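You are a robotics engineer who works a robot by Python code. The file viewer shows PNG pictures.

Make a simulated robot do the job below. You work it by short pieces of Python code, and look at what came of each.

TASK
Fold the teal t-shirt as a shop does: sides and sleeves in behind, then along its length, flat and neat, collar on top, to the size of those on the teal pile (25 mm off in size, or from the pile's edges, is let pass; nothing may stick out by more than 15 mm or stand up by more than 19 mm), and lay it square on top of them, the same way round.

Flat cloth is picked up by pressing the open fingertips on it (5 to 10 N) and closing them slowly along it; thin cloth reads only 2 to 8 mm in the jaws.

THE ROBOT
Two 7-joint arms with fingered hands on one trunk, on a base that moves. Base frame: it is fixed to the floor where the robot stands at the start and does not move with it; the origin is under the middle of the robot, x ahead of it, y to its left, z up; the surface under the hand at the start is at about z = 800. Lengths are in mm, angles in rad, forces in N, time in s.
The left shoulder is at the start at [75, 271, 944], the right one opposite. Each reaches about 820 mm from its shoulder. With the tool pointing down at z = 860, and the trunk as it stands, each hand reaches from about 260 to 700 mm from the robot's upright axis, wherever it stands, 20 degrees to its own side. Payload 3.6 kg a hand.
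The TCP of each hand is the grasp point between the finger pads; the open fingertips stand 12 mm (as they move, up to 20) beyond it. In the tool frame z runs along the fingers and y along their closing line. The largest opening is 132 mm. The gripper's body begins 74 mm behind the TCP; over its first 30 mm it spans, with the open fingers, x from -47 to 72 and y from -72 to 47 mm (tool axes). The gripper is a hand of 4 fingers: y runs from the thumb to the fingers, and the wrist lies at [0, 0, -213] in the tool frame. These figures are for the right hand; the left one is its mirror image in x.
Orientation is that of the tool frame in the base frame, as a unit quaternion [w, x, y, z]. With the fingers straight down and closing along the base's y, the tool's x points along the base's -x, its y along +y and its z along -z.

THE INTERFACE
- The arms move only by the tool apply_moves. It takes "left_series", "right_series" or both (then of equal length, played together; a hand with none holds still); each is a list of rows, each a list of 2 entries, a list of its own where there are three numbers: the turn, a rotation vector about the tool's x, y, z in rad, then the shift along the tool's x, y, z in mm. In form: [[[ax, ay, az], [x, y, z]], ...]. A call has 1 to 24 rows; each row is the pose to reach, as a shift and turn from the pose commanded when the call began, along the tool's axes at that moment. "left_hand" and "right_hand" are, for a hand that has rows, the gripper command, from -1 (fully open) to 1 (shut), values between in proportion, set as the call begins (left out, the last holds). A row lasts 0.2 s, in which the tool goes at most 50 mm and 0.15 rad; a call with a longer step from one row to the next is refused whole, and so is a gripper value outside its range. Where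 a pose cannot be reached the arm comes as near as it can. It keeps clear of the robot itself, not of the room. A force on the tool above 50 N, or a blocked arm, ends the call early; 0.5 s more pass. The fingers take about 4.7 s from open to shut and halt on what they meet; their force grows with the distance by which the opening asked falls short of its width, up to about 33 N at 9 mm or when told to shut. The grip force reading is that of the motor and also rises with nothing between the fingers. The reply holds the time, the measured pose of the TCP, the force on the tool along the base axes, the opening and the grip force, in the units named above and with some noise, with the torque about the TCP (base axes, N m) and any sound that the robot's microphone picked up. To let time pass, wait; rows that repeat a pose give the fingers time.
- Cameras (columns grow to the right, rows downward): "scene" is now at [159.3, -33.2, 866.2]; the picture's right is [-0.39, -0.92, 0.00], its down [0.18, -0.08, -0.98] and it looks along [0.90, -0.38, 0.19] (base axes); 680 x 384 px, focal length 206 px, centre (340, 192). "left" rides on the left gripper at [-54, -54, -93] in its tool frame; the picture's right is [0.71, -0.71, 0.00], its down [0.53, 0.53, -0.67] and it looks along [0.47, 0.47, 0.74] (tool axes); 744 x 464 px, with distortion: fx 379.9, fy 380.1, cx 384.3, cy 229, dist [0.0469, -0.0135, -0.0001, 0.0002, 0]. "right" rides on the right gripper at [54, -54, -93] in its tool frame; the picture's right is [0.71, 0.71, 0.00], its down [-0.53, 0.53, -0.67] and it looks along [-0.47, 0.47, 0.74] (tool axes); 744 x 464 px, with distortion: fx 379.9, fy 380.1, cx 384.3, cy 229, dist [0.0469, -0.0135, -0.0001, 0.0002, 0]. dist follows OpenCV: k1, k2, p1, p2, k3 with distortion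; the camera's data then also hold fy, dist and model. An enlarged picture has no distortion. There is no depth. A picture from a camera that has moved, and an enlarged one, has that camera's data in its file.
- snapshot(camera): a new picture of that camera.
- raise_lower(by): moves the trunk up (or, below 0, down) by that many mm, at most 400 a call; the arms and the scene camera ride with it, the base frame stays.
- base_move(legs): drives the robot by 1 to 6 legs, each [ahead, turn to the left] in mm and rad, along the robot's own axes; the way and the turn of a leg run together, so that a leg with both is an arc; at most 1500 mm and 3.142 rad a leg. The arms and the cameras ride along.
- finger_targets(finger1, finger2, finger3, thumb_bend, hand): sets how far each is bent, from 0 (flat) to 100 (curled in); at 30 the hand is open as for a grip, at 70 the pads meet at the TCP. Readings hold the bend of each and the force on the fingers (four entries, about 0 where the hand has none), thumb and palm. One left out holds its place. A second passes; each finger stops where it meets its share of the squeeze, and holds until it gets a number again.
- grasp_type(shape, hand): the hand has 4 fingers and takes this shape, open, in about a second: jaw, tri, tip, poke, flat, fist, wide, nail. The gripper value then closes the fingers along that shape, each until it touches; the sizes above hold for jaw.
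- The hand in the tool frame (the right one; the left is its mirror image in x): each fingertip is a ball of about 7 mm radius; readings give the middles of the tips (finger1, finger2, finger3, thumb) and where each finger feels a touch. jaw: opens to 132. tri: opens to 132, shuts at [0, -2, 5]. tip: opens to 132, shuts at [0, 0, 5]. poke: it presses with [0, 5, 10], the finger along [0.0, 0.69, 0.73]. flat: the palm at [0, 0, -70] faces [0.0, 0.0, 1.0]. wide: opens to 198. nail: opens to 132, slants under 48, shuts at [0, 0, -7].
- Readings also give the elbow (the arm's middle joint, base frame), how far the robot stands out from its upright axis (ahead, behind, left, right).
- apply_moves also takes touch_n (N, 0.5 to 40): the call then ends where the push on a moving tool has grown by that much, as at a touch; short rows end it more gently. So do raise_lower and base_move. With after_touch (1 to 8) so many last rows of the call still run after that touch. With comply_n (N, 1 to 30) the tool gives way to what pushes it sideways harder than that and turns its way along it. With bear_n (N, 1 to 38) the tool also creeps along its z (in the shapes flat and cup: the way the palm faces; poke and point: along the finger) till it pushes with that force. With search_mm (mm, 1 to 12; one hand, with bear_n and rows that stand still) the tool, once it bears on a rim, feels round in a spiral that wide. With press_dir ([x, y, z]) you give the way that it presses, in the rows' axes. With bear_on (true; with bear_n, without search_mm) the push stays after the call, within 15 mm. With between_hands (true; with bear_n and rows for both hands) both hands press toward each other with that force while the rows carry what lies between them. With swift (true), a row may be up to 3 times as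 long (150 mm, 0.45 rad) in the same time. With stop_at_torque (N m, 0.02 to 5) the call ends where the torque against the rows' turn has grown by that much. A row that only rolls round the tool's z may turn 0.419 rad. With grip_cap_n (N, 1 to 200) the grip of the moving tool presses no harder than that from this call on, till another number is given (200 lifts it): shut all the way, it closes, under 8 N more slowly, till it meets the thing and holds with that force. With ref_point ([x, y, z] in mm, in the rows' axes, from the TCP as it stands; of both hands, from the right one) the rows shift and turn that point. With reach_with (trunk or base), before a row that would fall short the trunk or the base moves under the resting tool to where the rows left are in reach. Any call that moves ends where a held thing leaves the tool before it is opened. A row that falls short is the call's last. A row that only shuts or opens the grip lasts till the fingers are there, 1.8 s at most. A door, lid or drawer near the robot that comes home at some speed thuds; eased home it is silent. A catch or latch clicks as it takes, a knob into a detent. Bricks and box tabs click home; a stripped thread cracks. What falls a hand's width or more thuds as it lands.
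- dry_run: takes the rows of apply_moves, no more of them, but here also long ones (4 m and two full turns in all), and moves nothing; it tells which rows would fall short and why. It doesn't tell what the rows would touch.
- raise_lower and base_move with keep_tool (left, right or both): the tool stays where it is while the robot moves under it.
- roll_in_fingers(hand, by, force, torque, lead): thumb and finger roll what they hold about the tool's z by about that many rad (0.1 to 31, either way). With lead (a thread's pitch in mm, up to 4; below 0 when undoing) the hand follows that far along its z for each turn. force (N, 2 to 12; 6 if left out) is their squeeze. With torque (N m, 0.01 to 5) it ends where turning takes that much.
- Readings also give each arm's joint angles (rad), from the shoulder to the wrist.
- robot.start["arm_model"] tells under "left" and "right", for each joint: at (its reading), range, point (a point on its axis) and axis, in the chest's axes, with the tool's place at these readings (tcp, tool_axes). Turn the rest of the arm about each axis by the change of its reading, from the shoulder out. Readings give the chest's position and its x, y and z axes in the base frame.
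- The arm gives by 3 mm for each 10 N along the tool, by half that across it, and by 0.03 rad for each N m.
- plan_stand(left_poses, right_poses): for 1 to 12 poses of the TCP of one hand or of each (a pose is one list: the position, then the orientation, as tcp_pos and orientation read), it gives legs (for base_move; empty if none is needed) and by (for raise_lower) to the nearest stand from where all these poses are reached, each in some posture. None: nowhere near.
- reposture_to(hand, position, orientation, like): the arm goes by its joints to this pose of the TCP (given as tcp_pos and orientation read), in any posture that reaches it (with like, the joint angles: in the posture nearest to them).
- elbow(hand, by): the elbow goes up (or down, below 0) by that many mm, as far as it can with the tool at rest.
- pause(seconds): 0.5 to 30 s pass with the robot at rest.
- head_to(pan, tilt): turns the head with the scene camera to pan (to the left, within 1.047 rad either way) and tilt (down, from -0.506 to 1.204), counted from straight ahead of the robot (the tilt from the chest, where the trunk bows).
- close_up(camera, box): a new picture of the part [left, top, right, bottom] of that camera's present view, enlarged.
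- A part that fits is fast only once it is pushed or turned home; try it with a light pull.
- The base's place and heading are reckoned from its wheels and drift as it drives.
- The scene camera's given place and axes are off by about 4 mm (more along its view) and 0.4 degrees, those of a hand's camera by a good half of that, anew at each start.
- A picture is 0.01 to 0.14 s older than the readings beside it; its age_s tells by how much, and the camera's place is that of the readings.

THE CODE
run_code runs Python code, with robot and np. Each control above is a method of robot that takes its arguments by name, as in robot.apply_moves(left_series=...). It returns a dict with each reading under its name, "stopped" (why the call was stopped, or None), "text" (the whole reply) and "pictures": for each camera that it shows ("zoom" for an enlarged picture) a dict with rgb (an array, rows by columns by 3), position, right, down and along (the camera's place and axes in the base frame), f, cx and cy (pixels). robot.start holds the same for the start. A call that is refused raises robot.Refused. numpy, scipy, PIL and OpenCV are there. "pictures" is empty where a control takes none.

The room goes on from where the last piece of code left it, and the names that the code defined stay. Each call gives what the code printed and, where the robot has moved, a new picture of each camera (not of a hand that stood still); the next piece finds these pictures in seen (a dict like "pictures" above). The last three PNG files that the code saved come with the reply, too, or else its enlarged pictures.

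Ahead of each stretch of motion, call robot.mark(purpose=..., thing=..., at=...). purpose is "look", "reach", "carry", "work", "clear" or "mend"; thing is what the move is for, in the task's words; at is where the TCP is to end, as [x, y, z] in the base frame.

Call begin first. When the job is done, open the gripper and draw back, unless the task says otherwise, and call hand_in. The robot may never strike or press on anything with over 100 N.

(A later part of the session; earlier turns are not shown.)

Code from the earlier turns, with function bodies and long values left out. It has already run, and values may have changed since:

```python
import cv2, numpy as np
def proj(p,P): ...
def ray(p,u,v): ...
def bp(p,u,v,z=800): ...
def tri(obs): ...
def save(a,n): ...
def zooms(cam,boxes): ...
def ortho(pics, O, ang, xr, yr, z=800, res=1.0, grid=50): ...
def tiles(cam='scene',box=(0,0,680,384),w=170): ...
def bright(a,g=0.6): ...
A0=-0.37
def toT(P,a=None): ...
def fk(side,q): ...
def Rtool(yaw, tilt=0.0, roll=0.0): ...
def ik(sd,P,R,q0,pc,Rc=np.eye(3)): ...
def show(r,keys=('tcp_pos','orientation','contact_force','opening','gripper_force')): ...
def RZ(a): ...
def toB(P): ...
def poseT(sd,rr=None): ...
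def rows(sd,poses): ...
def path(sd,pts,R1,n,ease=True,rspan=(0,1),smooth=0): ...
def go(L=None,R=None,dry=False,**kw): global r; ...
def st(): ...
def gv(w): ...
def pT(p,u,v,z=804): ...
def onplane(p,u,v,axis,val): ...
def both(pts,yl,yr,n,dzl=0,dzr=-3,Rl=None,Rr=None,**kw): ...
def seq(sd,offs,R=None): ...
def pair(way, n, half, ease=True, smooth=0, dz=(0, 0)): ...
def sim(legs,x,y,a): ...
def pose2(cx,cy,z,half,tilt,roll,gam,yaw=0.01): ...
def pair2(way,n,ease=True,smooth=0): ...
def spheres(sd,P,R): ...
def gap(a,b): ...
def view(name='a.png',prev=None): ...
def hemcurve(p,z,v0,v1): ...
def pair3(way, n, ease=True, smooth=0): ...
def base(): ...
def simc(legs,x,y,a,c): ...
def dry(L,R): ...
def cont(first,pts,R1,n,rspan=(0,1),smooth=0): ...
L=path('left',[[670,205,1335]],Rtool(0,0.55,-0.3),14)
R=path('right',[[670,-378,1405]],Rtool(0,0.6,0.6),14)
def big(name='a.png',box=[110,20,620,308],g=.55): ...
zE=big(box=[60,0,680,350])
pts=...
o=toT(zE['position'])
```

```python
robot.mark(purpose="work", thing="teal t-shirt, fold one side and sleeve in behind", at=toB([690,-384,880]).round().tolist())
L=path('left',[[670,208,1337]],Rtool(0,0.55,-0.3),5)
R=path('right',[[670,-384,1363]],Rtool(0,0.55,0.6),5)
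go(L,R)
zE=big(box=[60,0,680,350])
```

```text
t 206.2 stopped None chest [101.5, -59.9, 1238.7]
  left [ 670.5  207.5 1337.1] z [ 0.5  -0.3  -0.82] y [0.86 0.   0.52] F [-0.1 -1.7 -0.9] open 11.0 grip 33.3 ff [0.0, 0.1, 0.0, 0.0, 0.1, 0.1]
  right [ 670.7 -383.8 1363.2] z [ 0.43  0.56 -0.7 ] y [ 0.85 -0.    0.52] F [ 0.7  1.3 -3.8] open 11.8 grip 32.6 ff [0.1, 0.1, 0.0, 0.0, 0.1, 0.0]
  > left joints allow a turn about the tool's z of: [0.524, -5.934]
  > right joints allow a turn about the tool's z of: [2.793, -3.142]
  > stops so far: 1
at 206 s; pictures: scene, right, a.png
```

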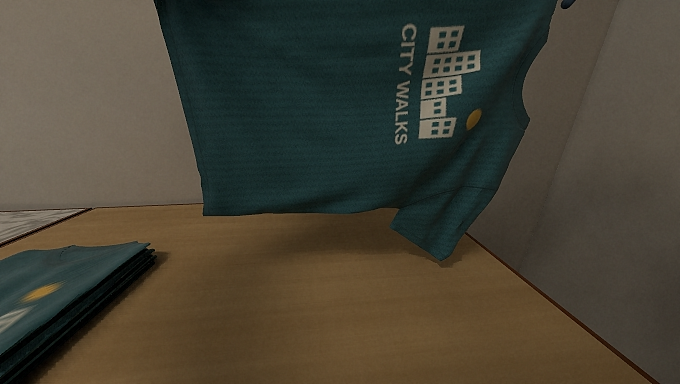

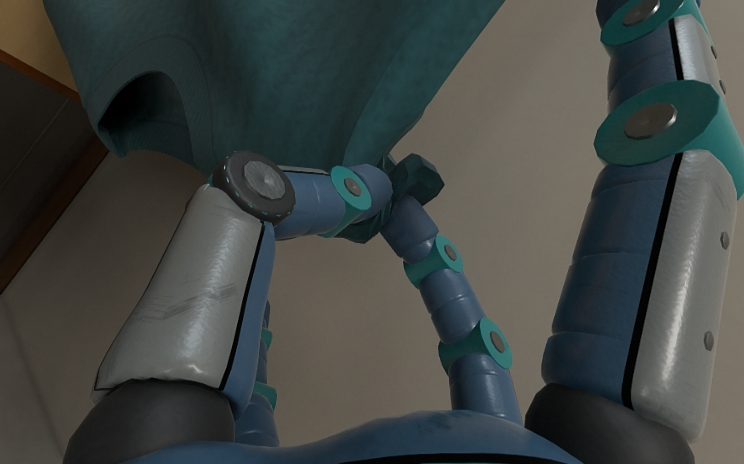

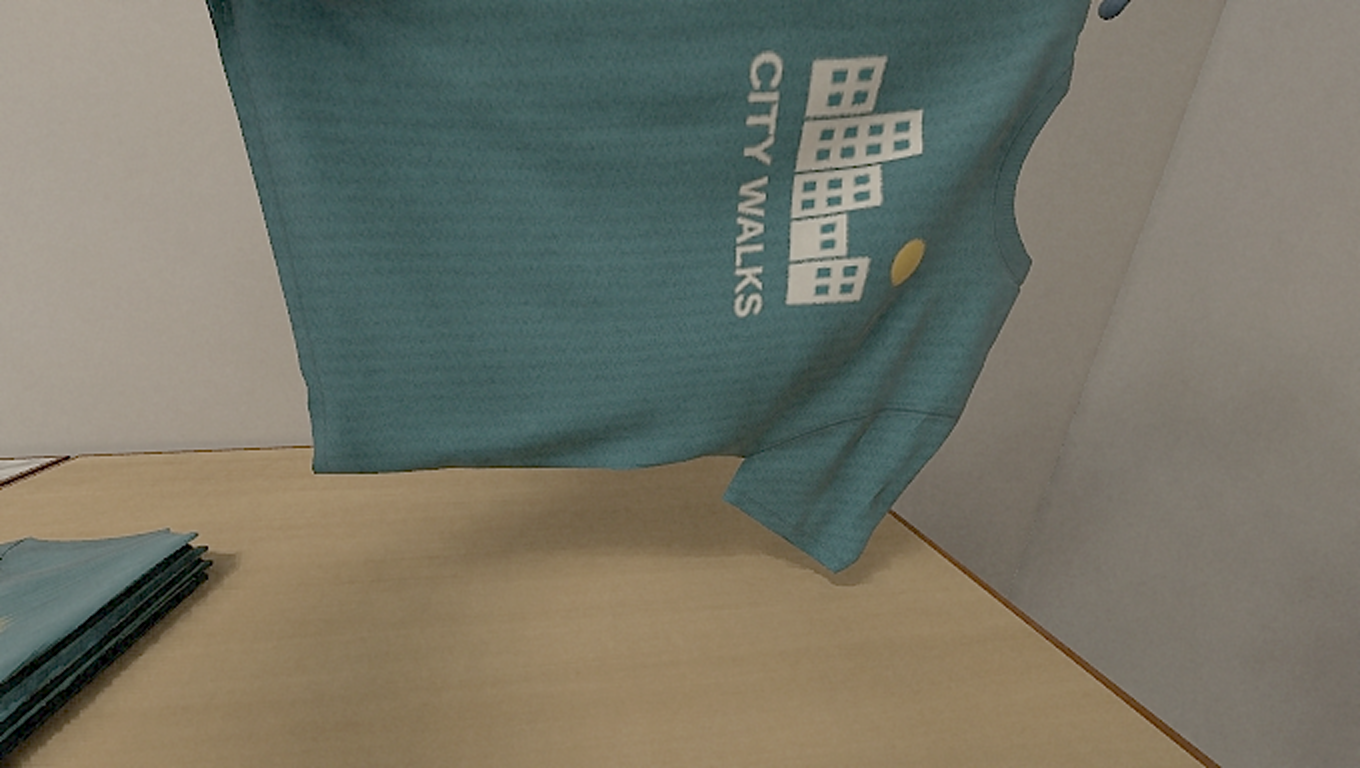

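```python
pts=dict(hemc=(314,472),seam1=(480,467),seam2=(640,467),armpit=(745,457),sltip=(835,573),S=(748,316),C=(766,53),necktip=(1032,262))
for X in(675,690,705):
    print(X,{k:onplane(zE,u/2,v/2,0,X)[1:].round().tolist() for k,(u,v) in pts.items()})
def two(way,n,smooth=10,ease=True):
    # rows: XL,YL,zL,tiltL,rollL, XR,YR,zR,tiltR,rollR
    W=np.array(way,float);D=np.diff(W,axis=0)
    d=np.r_[0,np.cumsum(np.maximum(np.linalg.norm(D[:,:3],axis=1),np.linalg.norm(D[:,5:8],axis=1))+60*np.abs(D[:,[3,4,8,9]]).max(1)+1e-6)]
    v=np.minimum(1,np.minimum(np.arange(1,n+1),np.arange(n,0,-1))/3.) if ease else np.ones(n);t=np.cumsum(v)/v.sum()
    L=[];R=[]
    for u in t:
        w=min(smooth,u*d[-1],(1-u)*d[-1]);ss=u*d[-1]+np.linspace(-w,w,9)
        a=[np.interp(ss,d,W[:,i]).mean() for i in range(10)]
        L.append((np.array(a[:3]),Rtool(0,a[3],a[4])));R.append((np.array(a[5:8]),Rtool(0,a[8],a[9])))
    return L,R
def wz(X,z,t,yl=208,yr=-384,dz=26,rl=-.3,rr=.6): return (X,yl,z,t,rl,X,yr,z+dz,t,rr)
W=[wz(670,1337,.55),wz(735,1335,.65),wz(715,1318,.6),wz(520,1182,.3),wz(402,1072,.12)]
L,R=two(W,24);print(dry(L,R))
```

```text
675 {'hemc': [215.0, 970.0], 'seam1': [67.0, 969.0], 'seam2': [-84.0, 962.0], 'armpit': [-188.0, 969.0], 'sltip': [-306.0, 823.0], 'S': [-177.0, 1105.0], 'C': [-170.0, 1293.0], 'necktip': [-431.0, 1149.0]}
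690 {'hemc': [224.0, 963.0], 'seam1': [70.0, 962.0], 'seam2': [-87.0, 955.0], 'armpit': [-194.0, 962.0], 'sltip': [-317.0, 810.0], 'S': [-183.0, 1103.0], 'C': [-176.0, 1299.0], 'necktip': [-446.0, 1149.0]}
705 {'hemc': [233.0, 956.0], 'seam1': [74.0, 954.0], 'seam2': [-89.0, 948.0], 'armpit': [-200.0, 955.0], 'sltip': [-328.0, 797.0], 'S': [-188.0, 1101.0], 'C': [-182.0, 1304.0], 'necktip': [-462.0, 1149.0]}
left hand would fall short: row 24 (row 24: joint 4, 6 at its end (1 is at the shoulder); short by 8.0 mm and 0.0 rad; another posture of the arm reaches the last pose; w
at 207 s; pictures: scene
```

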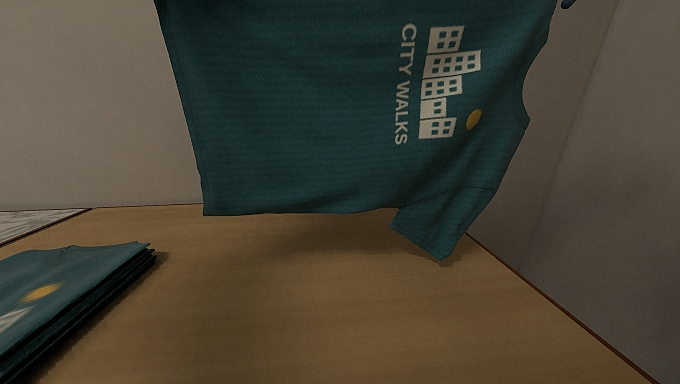

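```python
W=[wz(670,1337,.55),wz(738,1337,.65),wz(720,1320,.6),wz(530,1183,.25),wz(412,1073,0.0,rl=-.15)]
L,R=two(W,24);t=dry(L,R);print(t)
if 'every row' in t:
    go(L,R);r=robot.head_to(pan=-0.1,tilt=0.8)
```

```text
every row is in reach
t 211.9 stopped None chest [100.9, -59.8, 1238.4]
  left [ 411.8  210.3 1072.6] z [ 0.   -0.14 -0.99] y [ 1.   -0.01  0.  ] F [-0.  -1.8  0. ] open 10.7 grip 33.2 ff [0.1, 0.0, 0.0, 0.0, 0.0, 0.0]
  right [ 410.3 -385.7 1098.9] z [-0.    0.56 -0.83] y [ 1.  0. -0.] F [ 0.5  0.9 -3.3] open 11.8 grip 32.6 ff [0.0, 0.0, 0.0, 0.0, 0.0, 0.0]
  > left joints allow a turn about the tool's z of: [1.222, -4.887]
  > right joints allow a turn about the tool's z of: [2.618, -3.665]
  > stops so far: 1
at 213 s; pictures: scene, right, left
```

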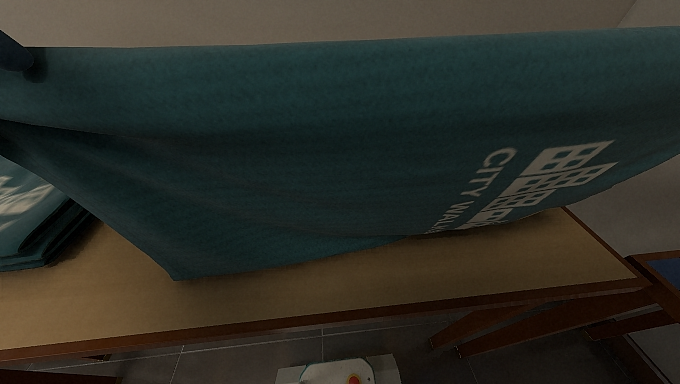

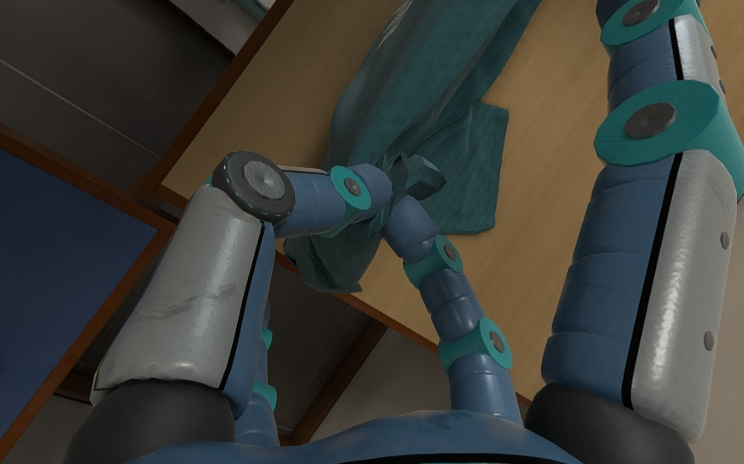

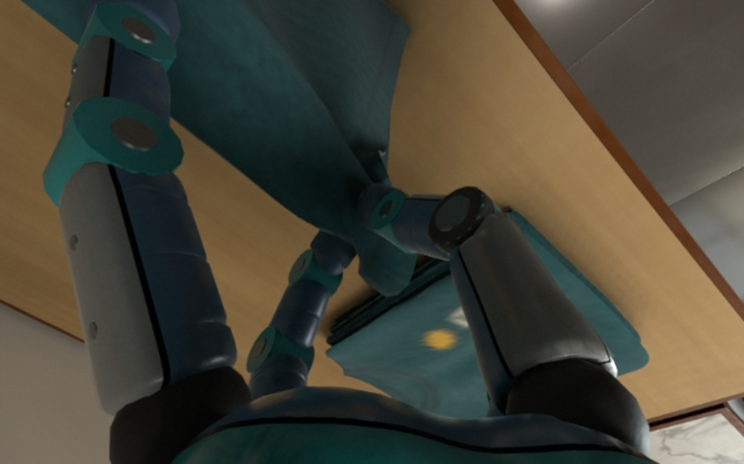

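```python
S11=dict(seen);sc=seen['scene'];rc=seen['right']
print('sleeve corner',pT(rc,510,108),'tip',pT(rc,494,231),'armpit',pT(rc,480,101),'seam',pT(rc,540,4),pT(rc,515,45),'sh edge',pT(rc,440,236))
print('landing',[pT(sc,u,v,812) for u,v in((172,280),(230,272),(300,261),(380,243),(450,230),(560,206))])
print('left cam',pT(seen['left'],410,28,812))
o,_=ortho([rc],(0,0),A0,(320,760),(-480,-60),z=804,res=0.6);save(o,'o1.png')
```

```text
sleeve corner [ 618.  -162.5  804. ] tip [ 714.6 -292.2  804. ] armpit [ 576.9 -186.2  804. ] seam [566.  -52.9 804. ] [ 571.  -108.3  804. ] sh edge [ 645.5 -344.7  804. ]
landing [array([407.3, 208. , 812. ]), array([412.3, 127.6, 812. ]), array([420.8,  24.6, 812. ]), array([ 441.1, -105.6,  812. ]), array([ 455.7, -232.4,  812. ]), array([ 490.4, -468.2,  812. ])]
left cam [409.4 198.3 812. ]
at 213 s; pictures: o1.png
```

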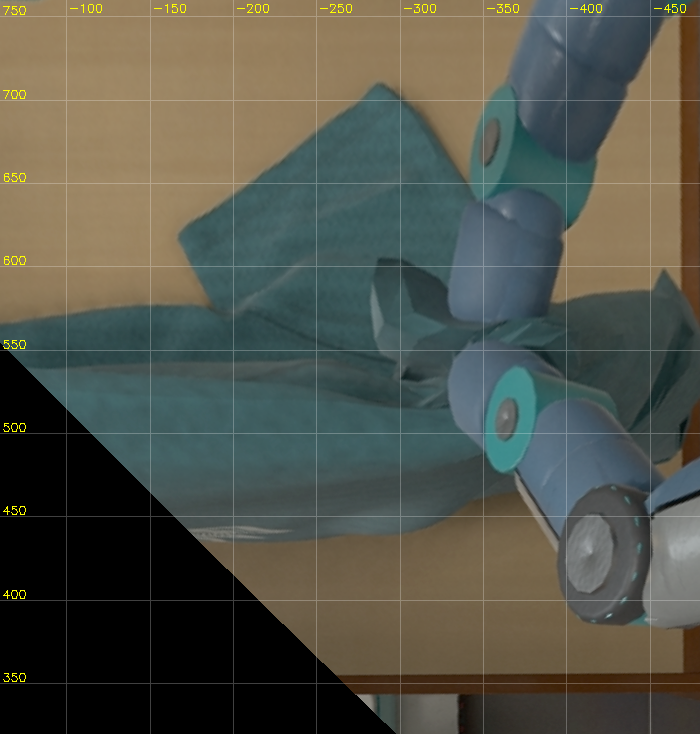

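```python
u=np.array([.997,.08])
def w2(s,tl,tr,rl=-.15,rr=.5): 
    a=np.array([440,201])+s*u;b=np.array([488,-389])+s*u
    return (*a,1068-s,tl,rl,*b,1094-s,tr,rr)
PL,PR=poseT('left')[0],poseT('right')[0]
W=[(*PL,0,-.15,*PR,0,.6),w2(0,0,0),w2(125,.05,.15)]
L,R=two(W,14);t=dry(L,R);print(t)
go(L,R)
zF=big(box=[120,120,620,330])
```

```text
every row is in reach
t 216.5 stopped None chest [101.2, -59.7, 1239.0]
  left [564.2 210.9 942.9] z [ 0.05 -0.15 -0.99] y [1.   0.   0.05] F [ 0.1 -1.  -0.2] open 10.7 grip 32.7 ff [0.0, 0.0, 0.1, 0.0, 0.0, 0.0]
  right [ 613.2 -378.9  968.1] z [ 0.13  0.48 -0.87] y [0.99 0.   0.15] F [ 0.2  0.8 -2.7] open 11.8 grip 32.6 ff [0.0, 0.0, 0.1, 0.1, 0.1, 0.0]
  > left joints allow a turn about the tool's z of: [0.873, -5.585]
  > right joints allow a turn about the tool's z of: [2.793, -3.142]
  > stops so far: 1
at 217 s; pictures: scene, right, left, a.png
```

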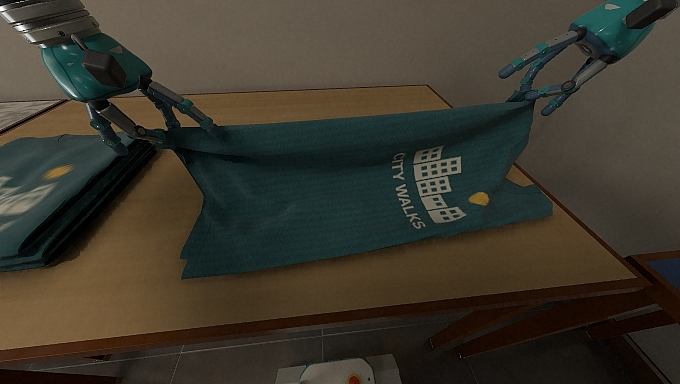

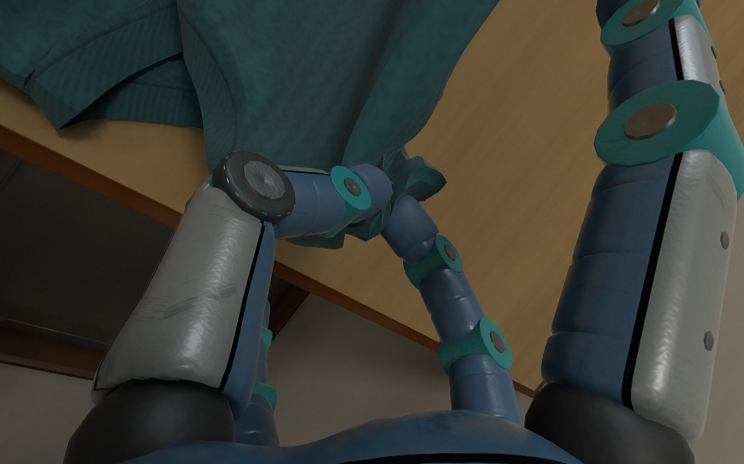

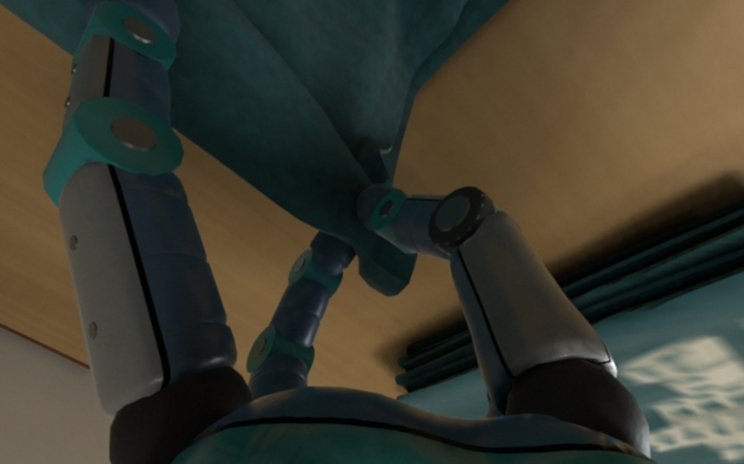

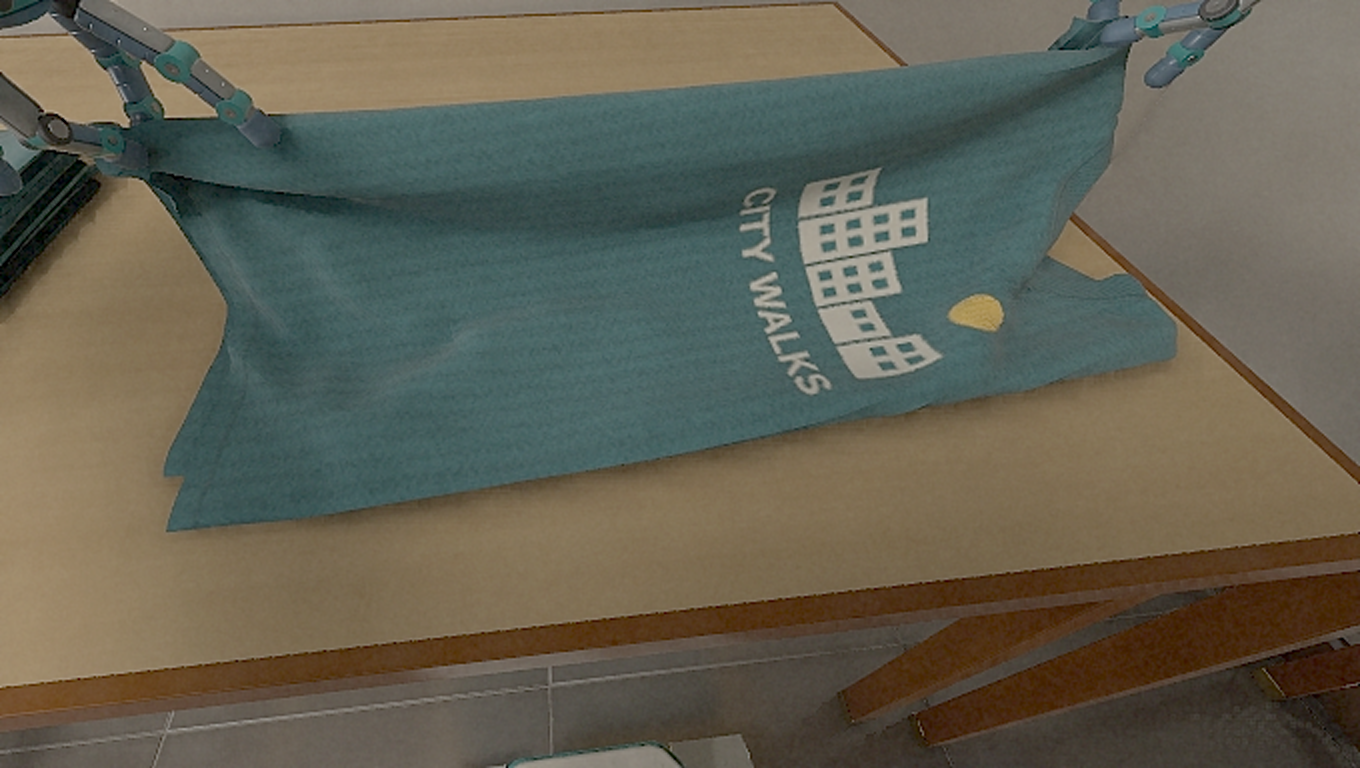

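```python
z1=robot.close_up(camera='scene',box=[165,215,305,294])['pictures']['zoom']
z2=robot.close_up(camera='scene',box=[290,205,470,290])['pictures']['zoom']
z3=robot.close_up(camera='scene',box=[430,170,570,249])['pictures']['zoom']
save(cv2.resize(bright(z1['rgb'],.45),None,fx=2,fy=2,interpolation=cv2.INTER_CUBIC),'a.png')
save(np.hstack([bright(z2['rgb'],.45),bright(z3['rgb'],.45)]),'b.png')
T=tiles(box=(165,150,570,294),w=150)
o,_=ortho([seen['scene']]+T,(0,0),A0,(340,680),(-500,280),z=810,res=0.6);save(o,'o1.png')
```

```text
at 217 s; pictures: a.png, b.png, o1.png
```

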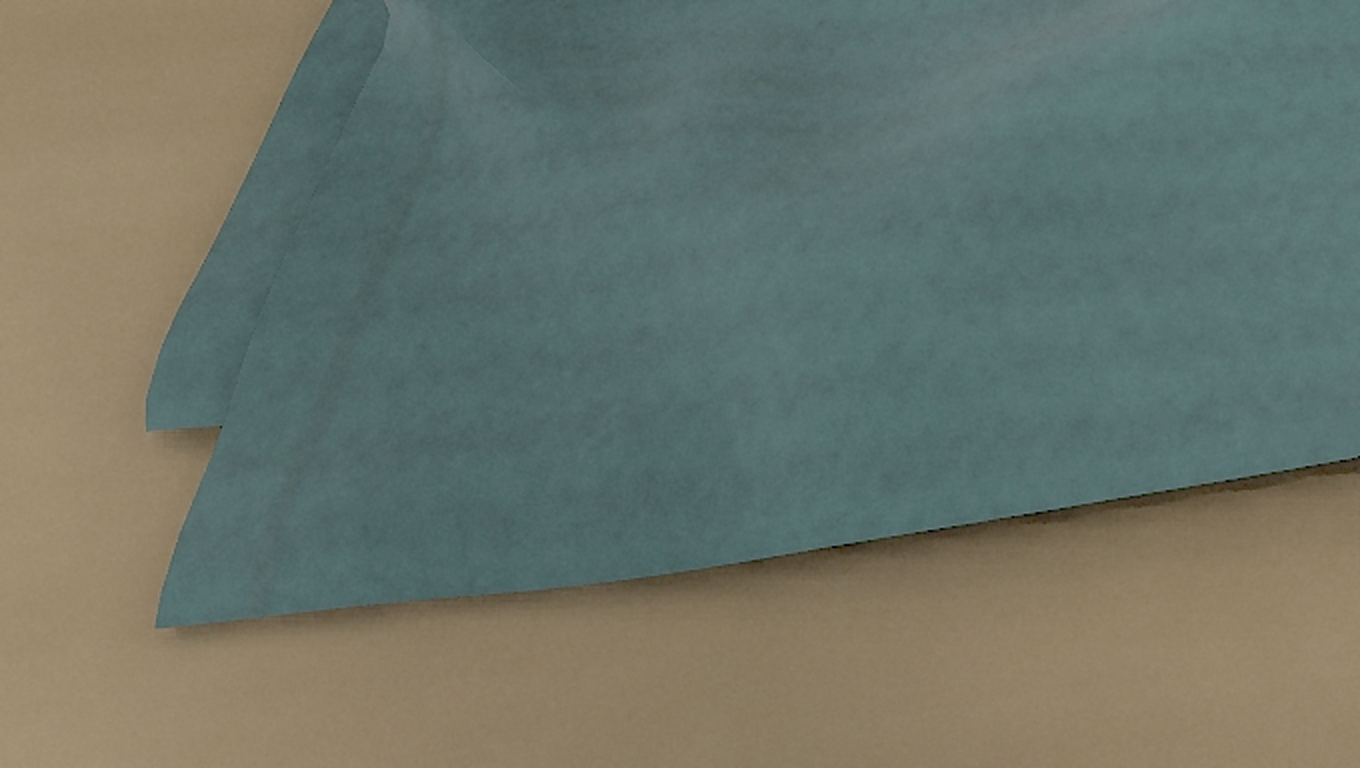

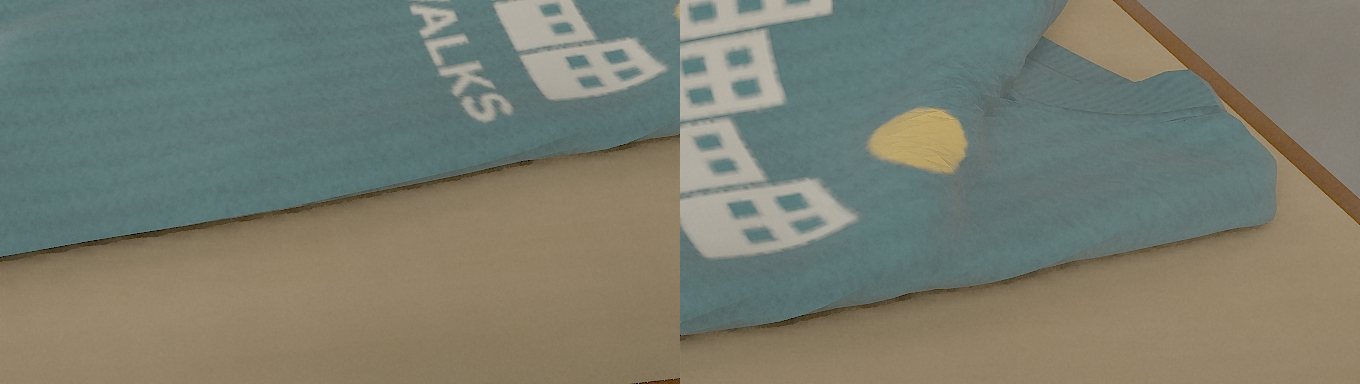

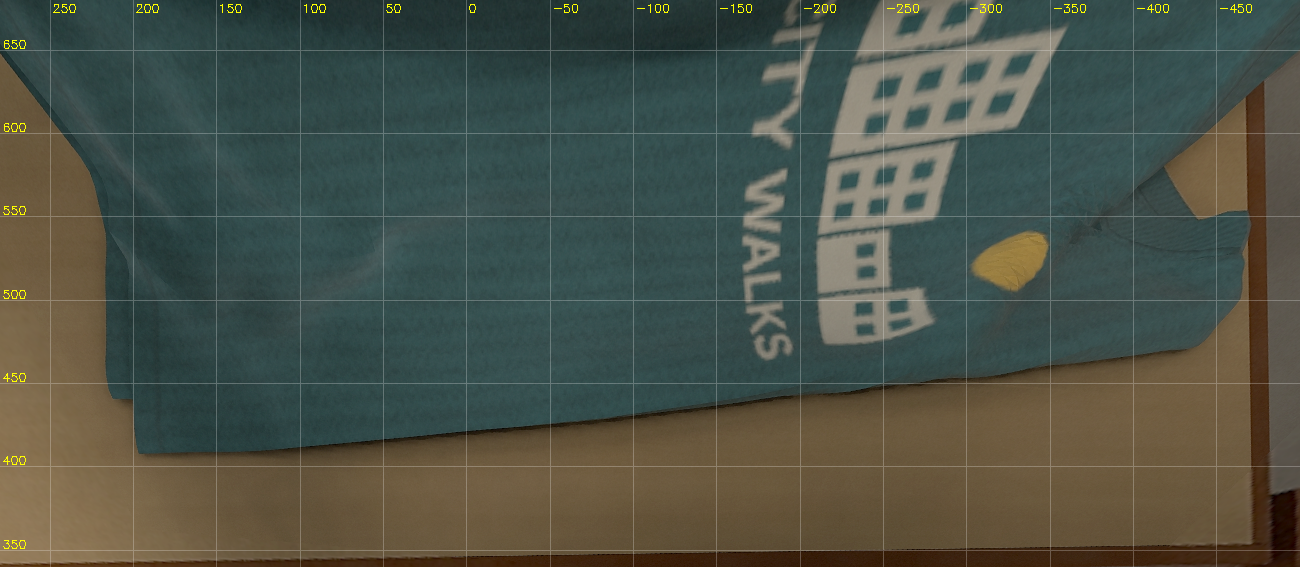

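```python
zl=robot.close_up(camera='left',box=[300,0,600,310])['pictures']['zoom']
zs=robot.close_up(camera='scene',box=[140,115,300,260])['pictures']['zoom']
save(cv2.resize(bright(zl['rgb'],.42),None,fx=1.7,fy=1.7,interpolation=cv2.INTER_CUBIC),'a.png')
save(cv2.resize(bright(zs['rgb'],.42),None,fx=2,fy=2,interpolation=cv2.INTER_CUBIC),'b.png')
```

```text
at 217 s; pictures: a.png, b.png
```

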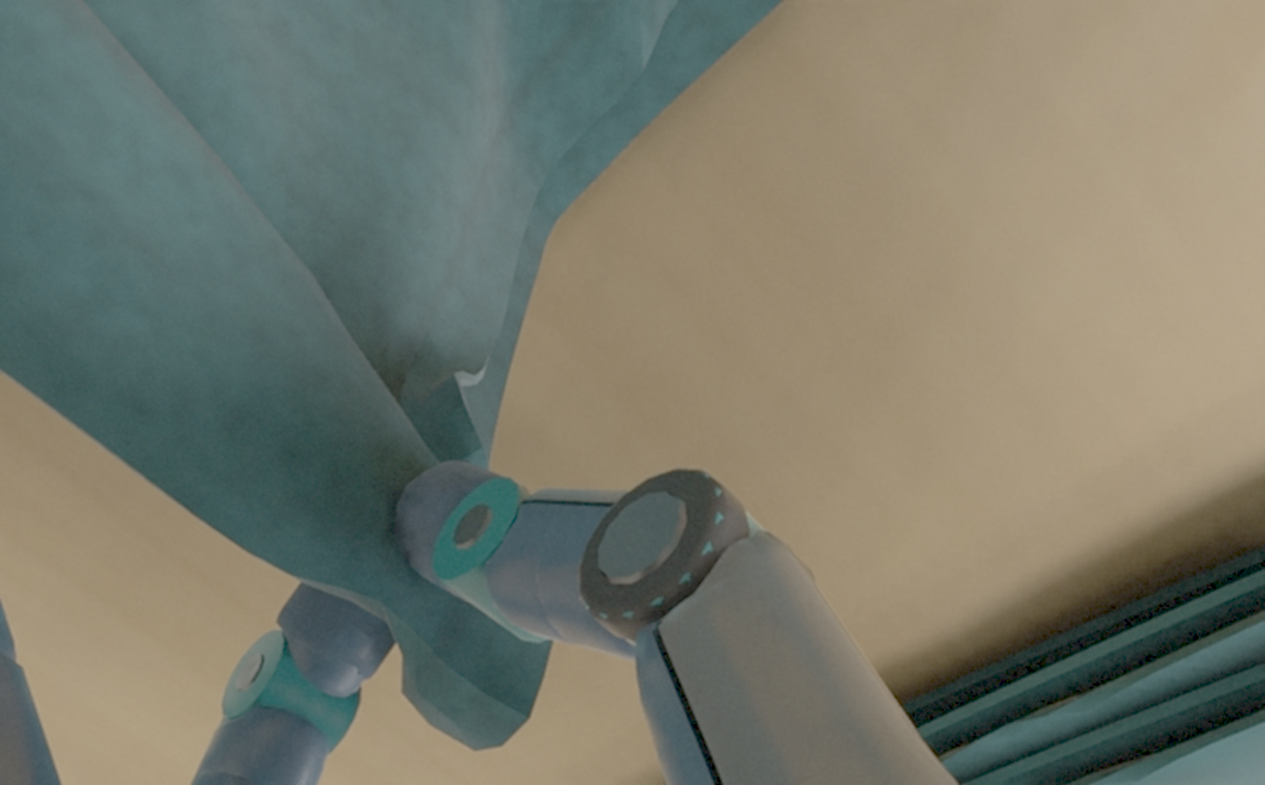

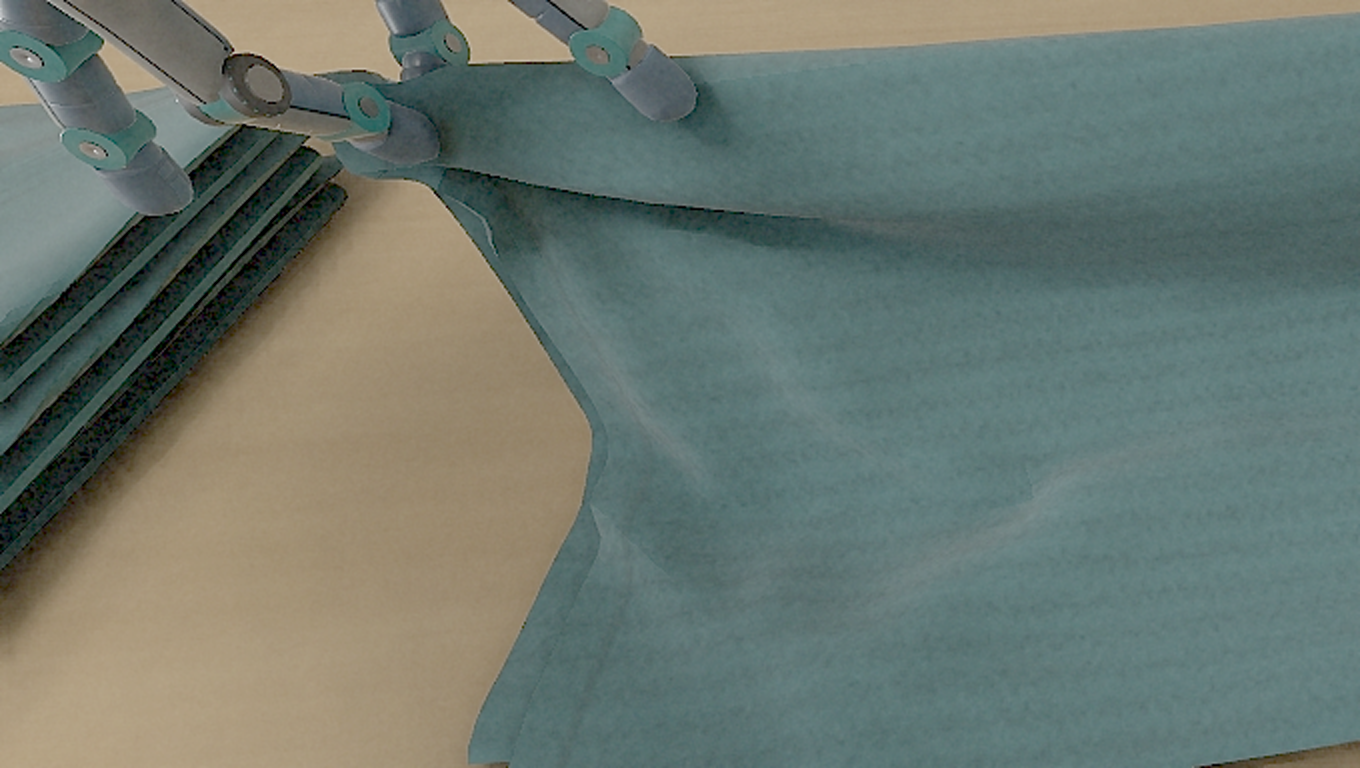

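```python
PL,PR=poseT('left')[0],poseT('right')[0]
for t0,X0 in((-.35,385),(-.15,385),(0,390)):
    W1=[(*PL,.05,-.15,*PR,.15,.5),wz(490,1130,0,rl=-.2,rr=.55),wz(X0,1338,t0,rl=-.4,rr=.6)]
    L,R=two(W1,16,smooth=40);print(t0,dry(L,R))
    W2=W1+[wz(X0+50,1180,t0+.1,rl=-.3,rr=.6),wz(620,1010,.4,rl=-.2,rr=.45),wz(790,880,.88,rl=-.1,rr=.2,dz=8)]
    L,R=two(W2,24);print('   ',dry(L,R))
```

```text
-0.35 every row is in reach
    every row is in reach
-0.15 every row is in reach
    every row is in reach
0 every row is in reach
    every row is in reach
at 217 s; pictures: scene
```

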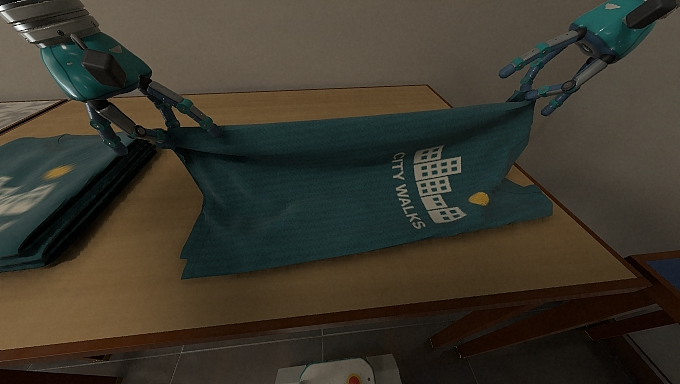

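```python
robot.mark(purpose="mend", thing="teal t-shirt, lay one side out flat", at=toB([795,-375,888]).round().tolist())
yl,yr=222,-370
W1=[(*PL,.05,-.15,*PR,.15,.5),wz(490,1130,0,yl,yr,rl=-.2,rr=.55),wz(372,1345,-.35,yl,yr,rl=-.4,rr=.6)]
L,R=two(W1,18,smooth=40);t=dry(L,R);print(t);assert 'every' in t
go(L,R)
W2=[W1[-1],wz(378,1325,-.33,yl,yr,rl=-.4,rr=.6),wz(405,1295,-.3,yl,yr,rl=-.4,rr=.6),wz(440,1185,-.15,yl,yr,rl=-.3,rr=.6),wz(635,1010,.4,yl,yr,rl=-.2,rr=.45),wz(795,880,.88,yl,yr,rl=-.1,rr=.2,dz=8)]
L,R=two(W2,24);t=dry(L,R);print(t);assert 'every' in t
go(L,R)
T=tiles(box=(130,110,600,345),w=170)
o,_=ortho(T,(0,0),A0,(320,860),(-500,300),z=804,res=0.65);save(o,'o1.png')
```

```text
every row is in reach
t 221.2 stopped None chest [101.0, -59.8, 1238.7]
  left [ 371.6  224.  1345.8] z [-0.31 -0.39 -0.87] y [ 0.94 -0.   -0.34] F [-1.1 -1.7 -0.6] open 10.6 grip 33.0 ff [0.0, 0.1, 0.0, 0.0, 0.0, 0.0]
  right [ 372.9 -370.2 1372.4] z [-0.28  0.57 -0.77] y [ 0.94 -0.01 -0.34] F [ 0.4  0.1 -3.4] open 11.9 grip 33.0 ff [0.0, 0.0, 0.0, 0.0, 0.0, 0.1]
  > left joints allow a turn about the tool's z of: [1.047, -5.411]
  > right joints allow a turn about the tool's z of: [1.92, -4.014]
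  > stops so far: 1
every row is in reach
t 226.6 stopped None chest [101.5, -59.7, 1238.8]
  left [794.8 222.6 877.8] z [ 0.77 -0.1  -0.63] y [0.64 0.01 0.77] F [-0.1 -2.1 -0.1] open 9.8 grip 32.7 ff [0.1, 0.1, 0.0, 0.1, 0.0, 0.1]
  right [ 792.5 -369.5  885.4] z [ 0.75  0.2  -0.63] y [0.64 0.01 0.77] F [ 0.9  1.8 -1.7] open 11.9 grip 33.0 ff [0.0, 0.0, 0.0, 0.0, 0.0, 0.0]
  > left joints allow a turn about the tool's z of: [1.92, -5.76]
  > right joints allow a turn about the tool's z of: [4.712, -6.283]
  > stops so far: 1
at 227 s; pictures: scene, right, left, o1.png
```

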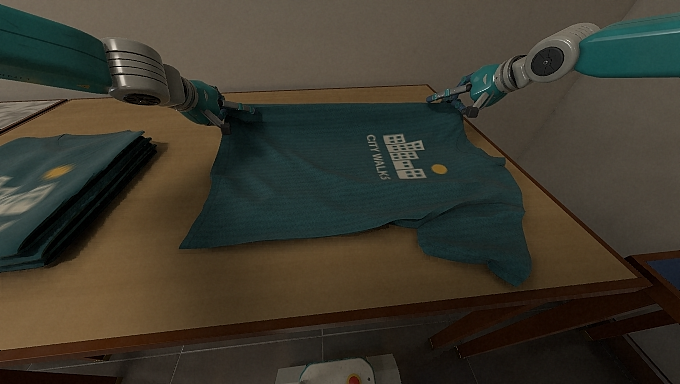

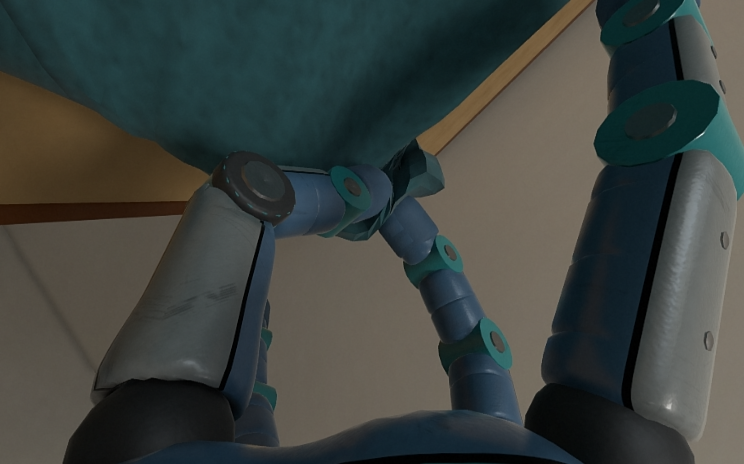

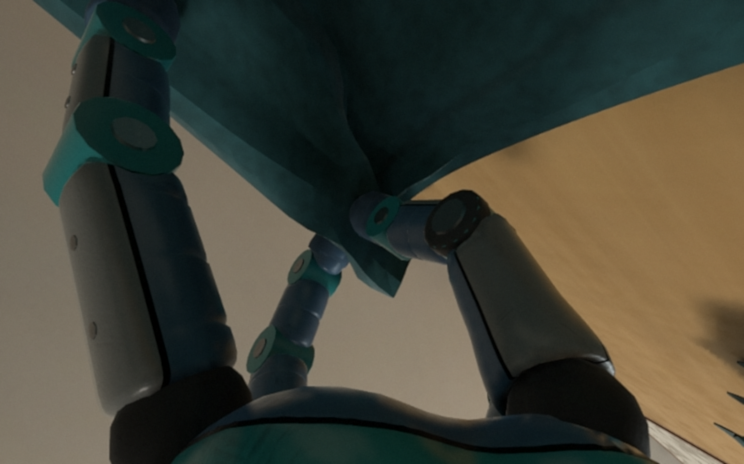

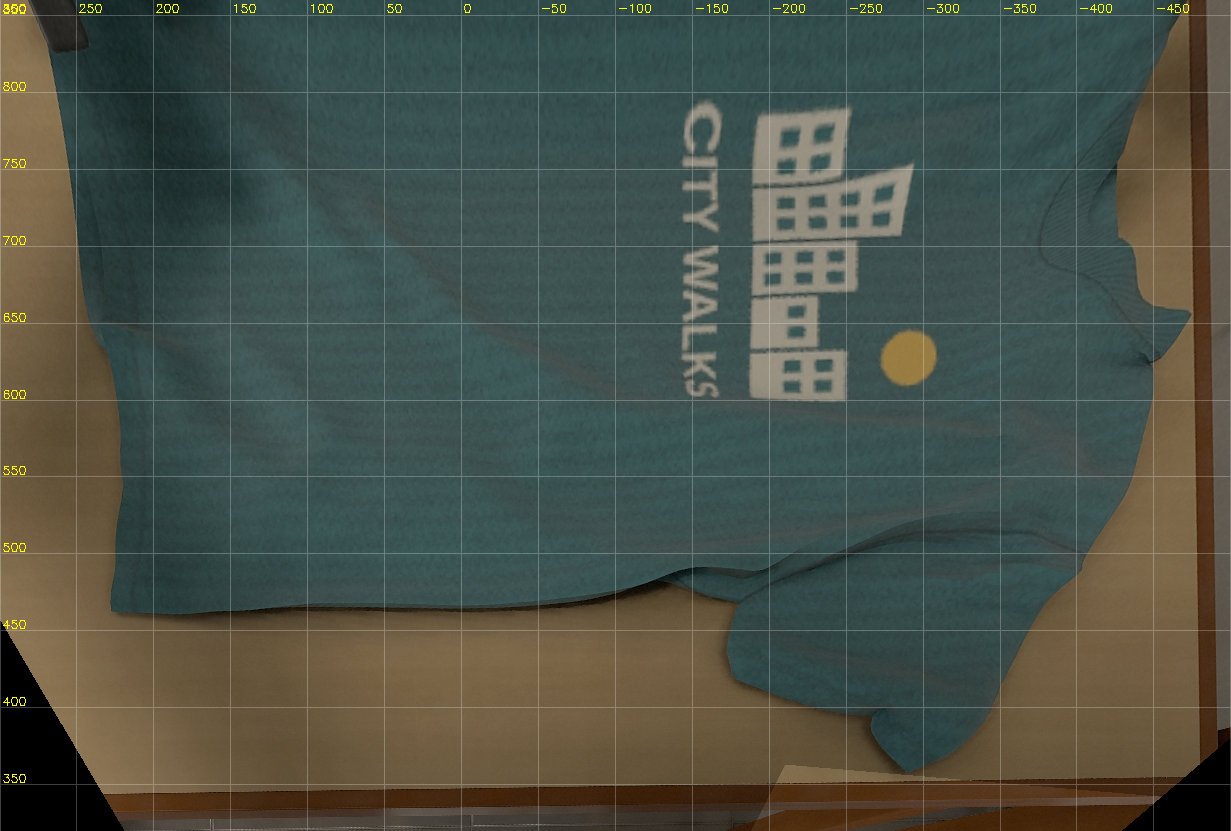

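```python
z1=robot.close_up(camera='scene',box=[165,190,305,269])['pictures']['zoom']
z2=robot.close_up(camera='scene',box=[350,195,550,300])['pictures']['zoom']
z3=robot.close_up(camera='scene',box=[420,115,550,200])['pictures']['zoom']
z4=robot.close_up(camera='scene',box=[280,200,420,279])['pictures']['zoom']
save(np.vstack([np.hstack([bright(z1['rgb'],.45),bright(z3['rgb'],.45)]),np.hstack([bright(z4['rgb'],.45),bright(z2['rgb'],.45)])]),'a.png')
```

```text
at 227 s; pictures: a.png
```

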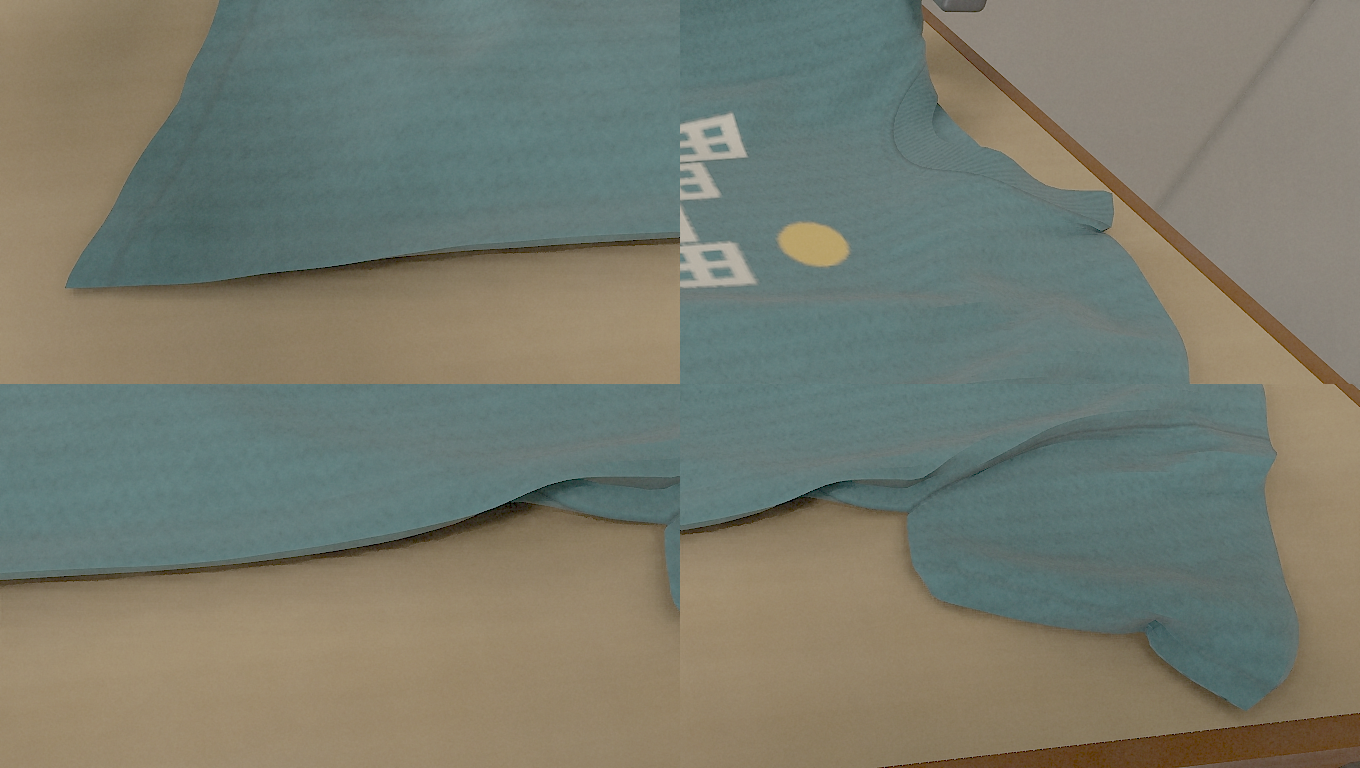

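```python
robot.mark(purpose="mend", thing="teal t-shirt, draw the side flat over the table edge", at=toB([840,-365,888]).round().tolist())
PL,PR=poseT('left')[0],poseT('right')[0]
yl,yr=226,-366
W1=[(*PL,.88,-.1,*PR,.88,.2),wz(640,1060,.4,yl,yr,rl=-.2,rr=.45),wz(470,1250,0,yl,yr,rl=-.3,rr=.6),wz(375,1345,-.2,yl,yr,rl=-.4,rr=.6)]
L,R=two(W1,20,smooth=40);t=dry(L,R);print(t);assert 'every' in t
go(L,R)
r=robot.base_move(legs=[[-65,0]]);st();print(base())
```

```text
every row is in reach
t 232.3 stopped None chest [100.9, -59.6, 1239.0]
  left [ 375.8  224.6 1346.5] z [-0.18 -0.39 -0.9 ] y [ 0.98  0.   -0.2 ] F [-0.4 -0.4 -0.8] open 9.5 grip 33.1 ff [0.0, 0.0, 0.0, 0.1, 0.0, 0.0]
  right [ 374.7 -363.3 1370. ] z [-0.15  0.57 -0.81] y [ 0.98 -0.01 -0.19] F [ 0.3 -0.4 -3.5] open 12.0 grip 32.8 ff [0.0, 0.1, 0.1, 0.1, 0.1, 0.1]
  > left joints allow a turn about the tool's z of: [1.047, -5.411]
  > right joints allow a turn about the tool's z of: [2.094, -4.189]
  > stops so far: 1
t 233.8 stopped None chest [40.9, -37.2, 1238.9]
  left [ 312.2  223.5 1346.5] z [-0.19 -0.39 -0.9 ] y [ 0.98  0.   -0.2 ] F [-0.4 -0.9 -0.4] open 9.5 grip 33.4 ff [0.1, 0.0, 0.0, 0.0, 0.0, 0.0]
  right [ 310.9 -365.1 1369.4] z [-0.15  0.57 -0.81] y [ 0.98 -0.01 -0.19] F [ 0.4 -0.3 -3.7] open 12.0 grip 32.7 ff [0.0, 0.0, 0.0, 0.1, 0.1, 0.1]
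  > stops so far: 1
(np.float64(51.4), np.float64(-17.3), 0.013)
at 234 s; pictures: scene, right, left
```

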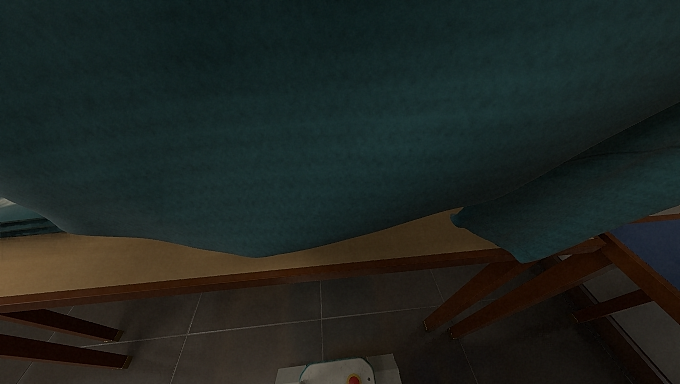

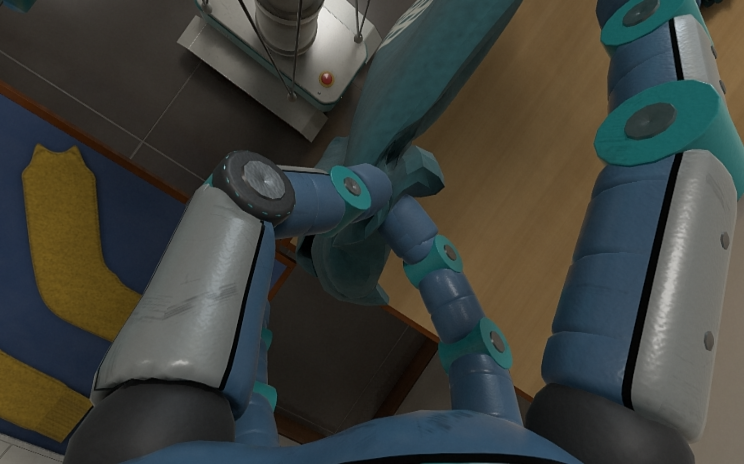

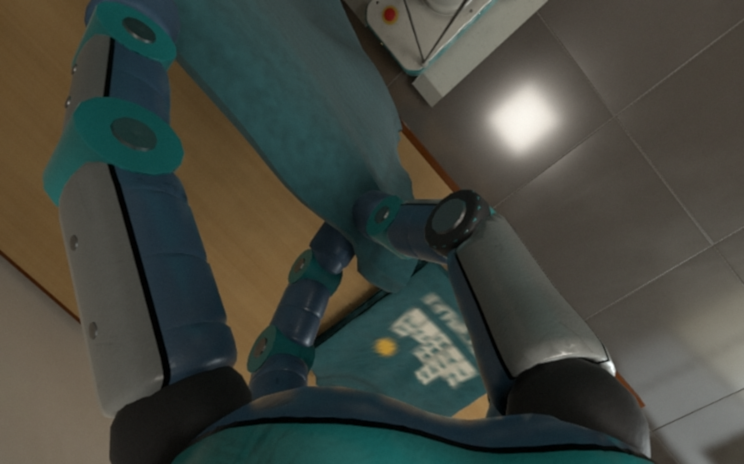

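```python
sc=robot.snapshot(camera='scene')['pictures']['scene']
save(cv2.resize(bright(sc['rgb'],.5),None,fx=2,fy=2,interpolation=cv2.INTER_CUBIC),'a.png')
print('seam',[pT(sc,u,v,965) for u,v in((70,234),(150,238),(260,257),(350,238),(455,210))])
print('sleeve',pT(sc,455,222,920),pT(sc,520,262,822))
print('edge',pT(sc,5,304,800),pT(sc,300,275,800),pT(sc,490,257,800))
```

```text
seam [array([321. , 194.3, 965. ]), array([311. , 124.4, 965. ]), array([285.8,  29.7, 965. ]), array([296.6, -42.2, 965. ]), array([ 318.1, -144. ,  965. ])]
sleeve [ 334.6 -170.8  920. ] [ 320.9 -305.7  822. ]
edge [333.5 432.7 800. ] [338.9  24.1 800. ] [ 341.9 -283.7  800. ]
at 236 s; pictures: a.png
```

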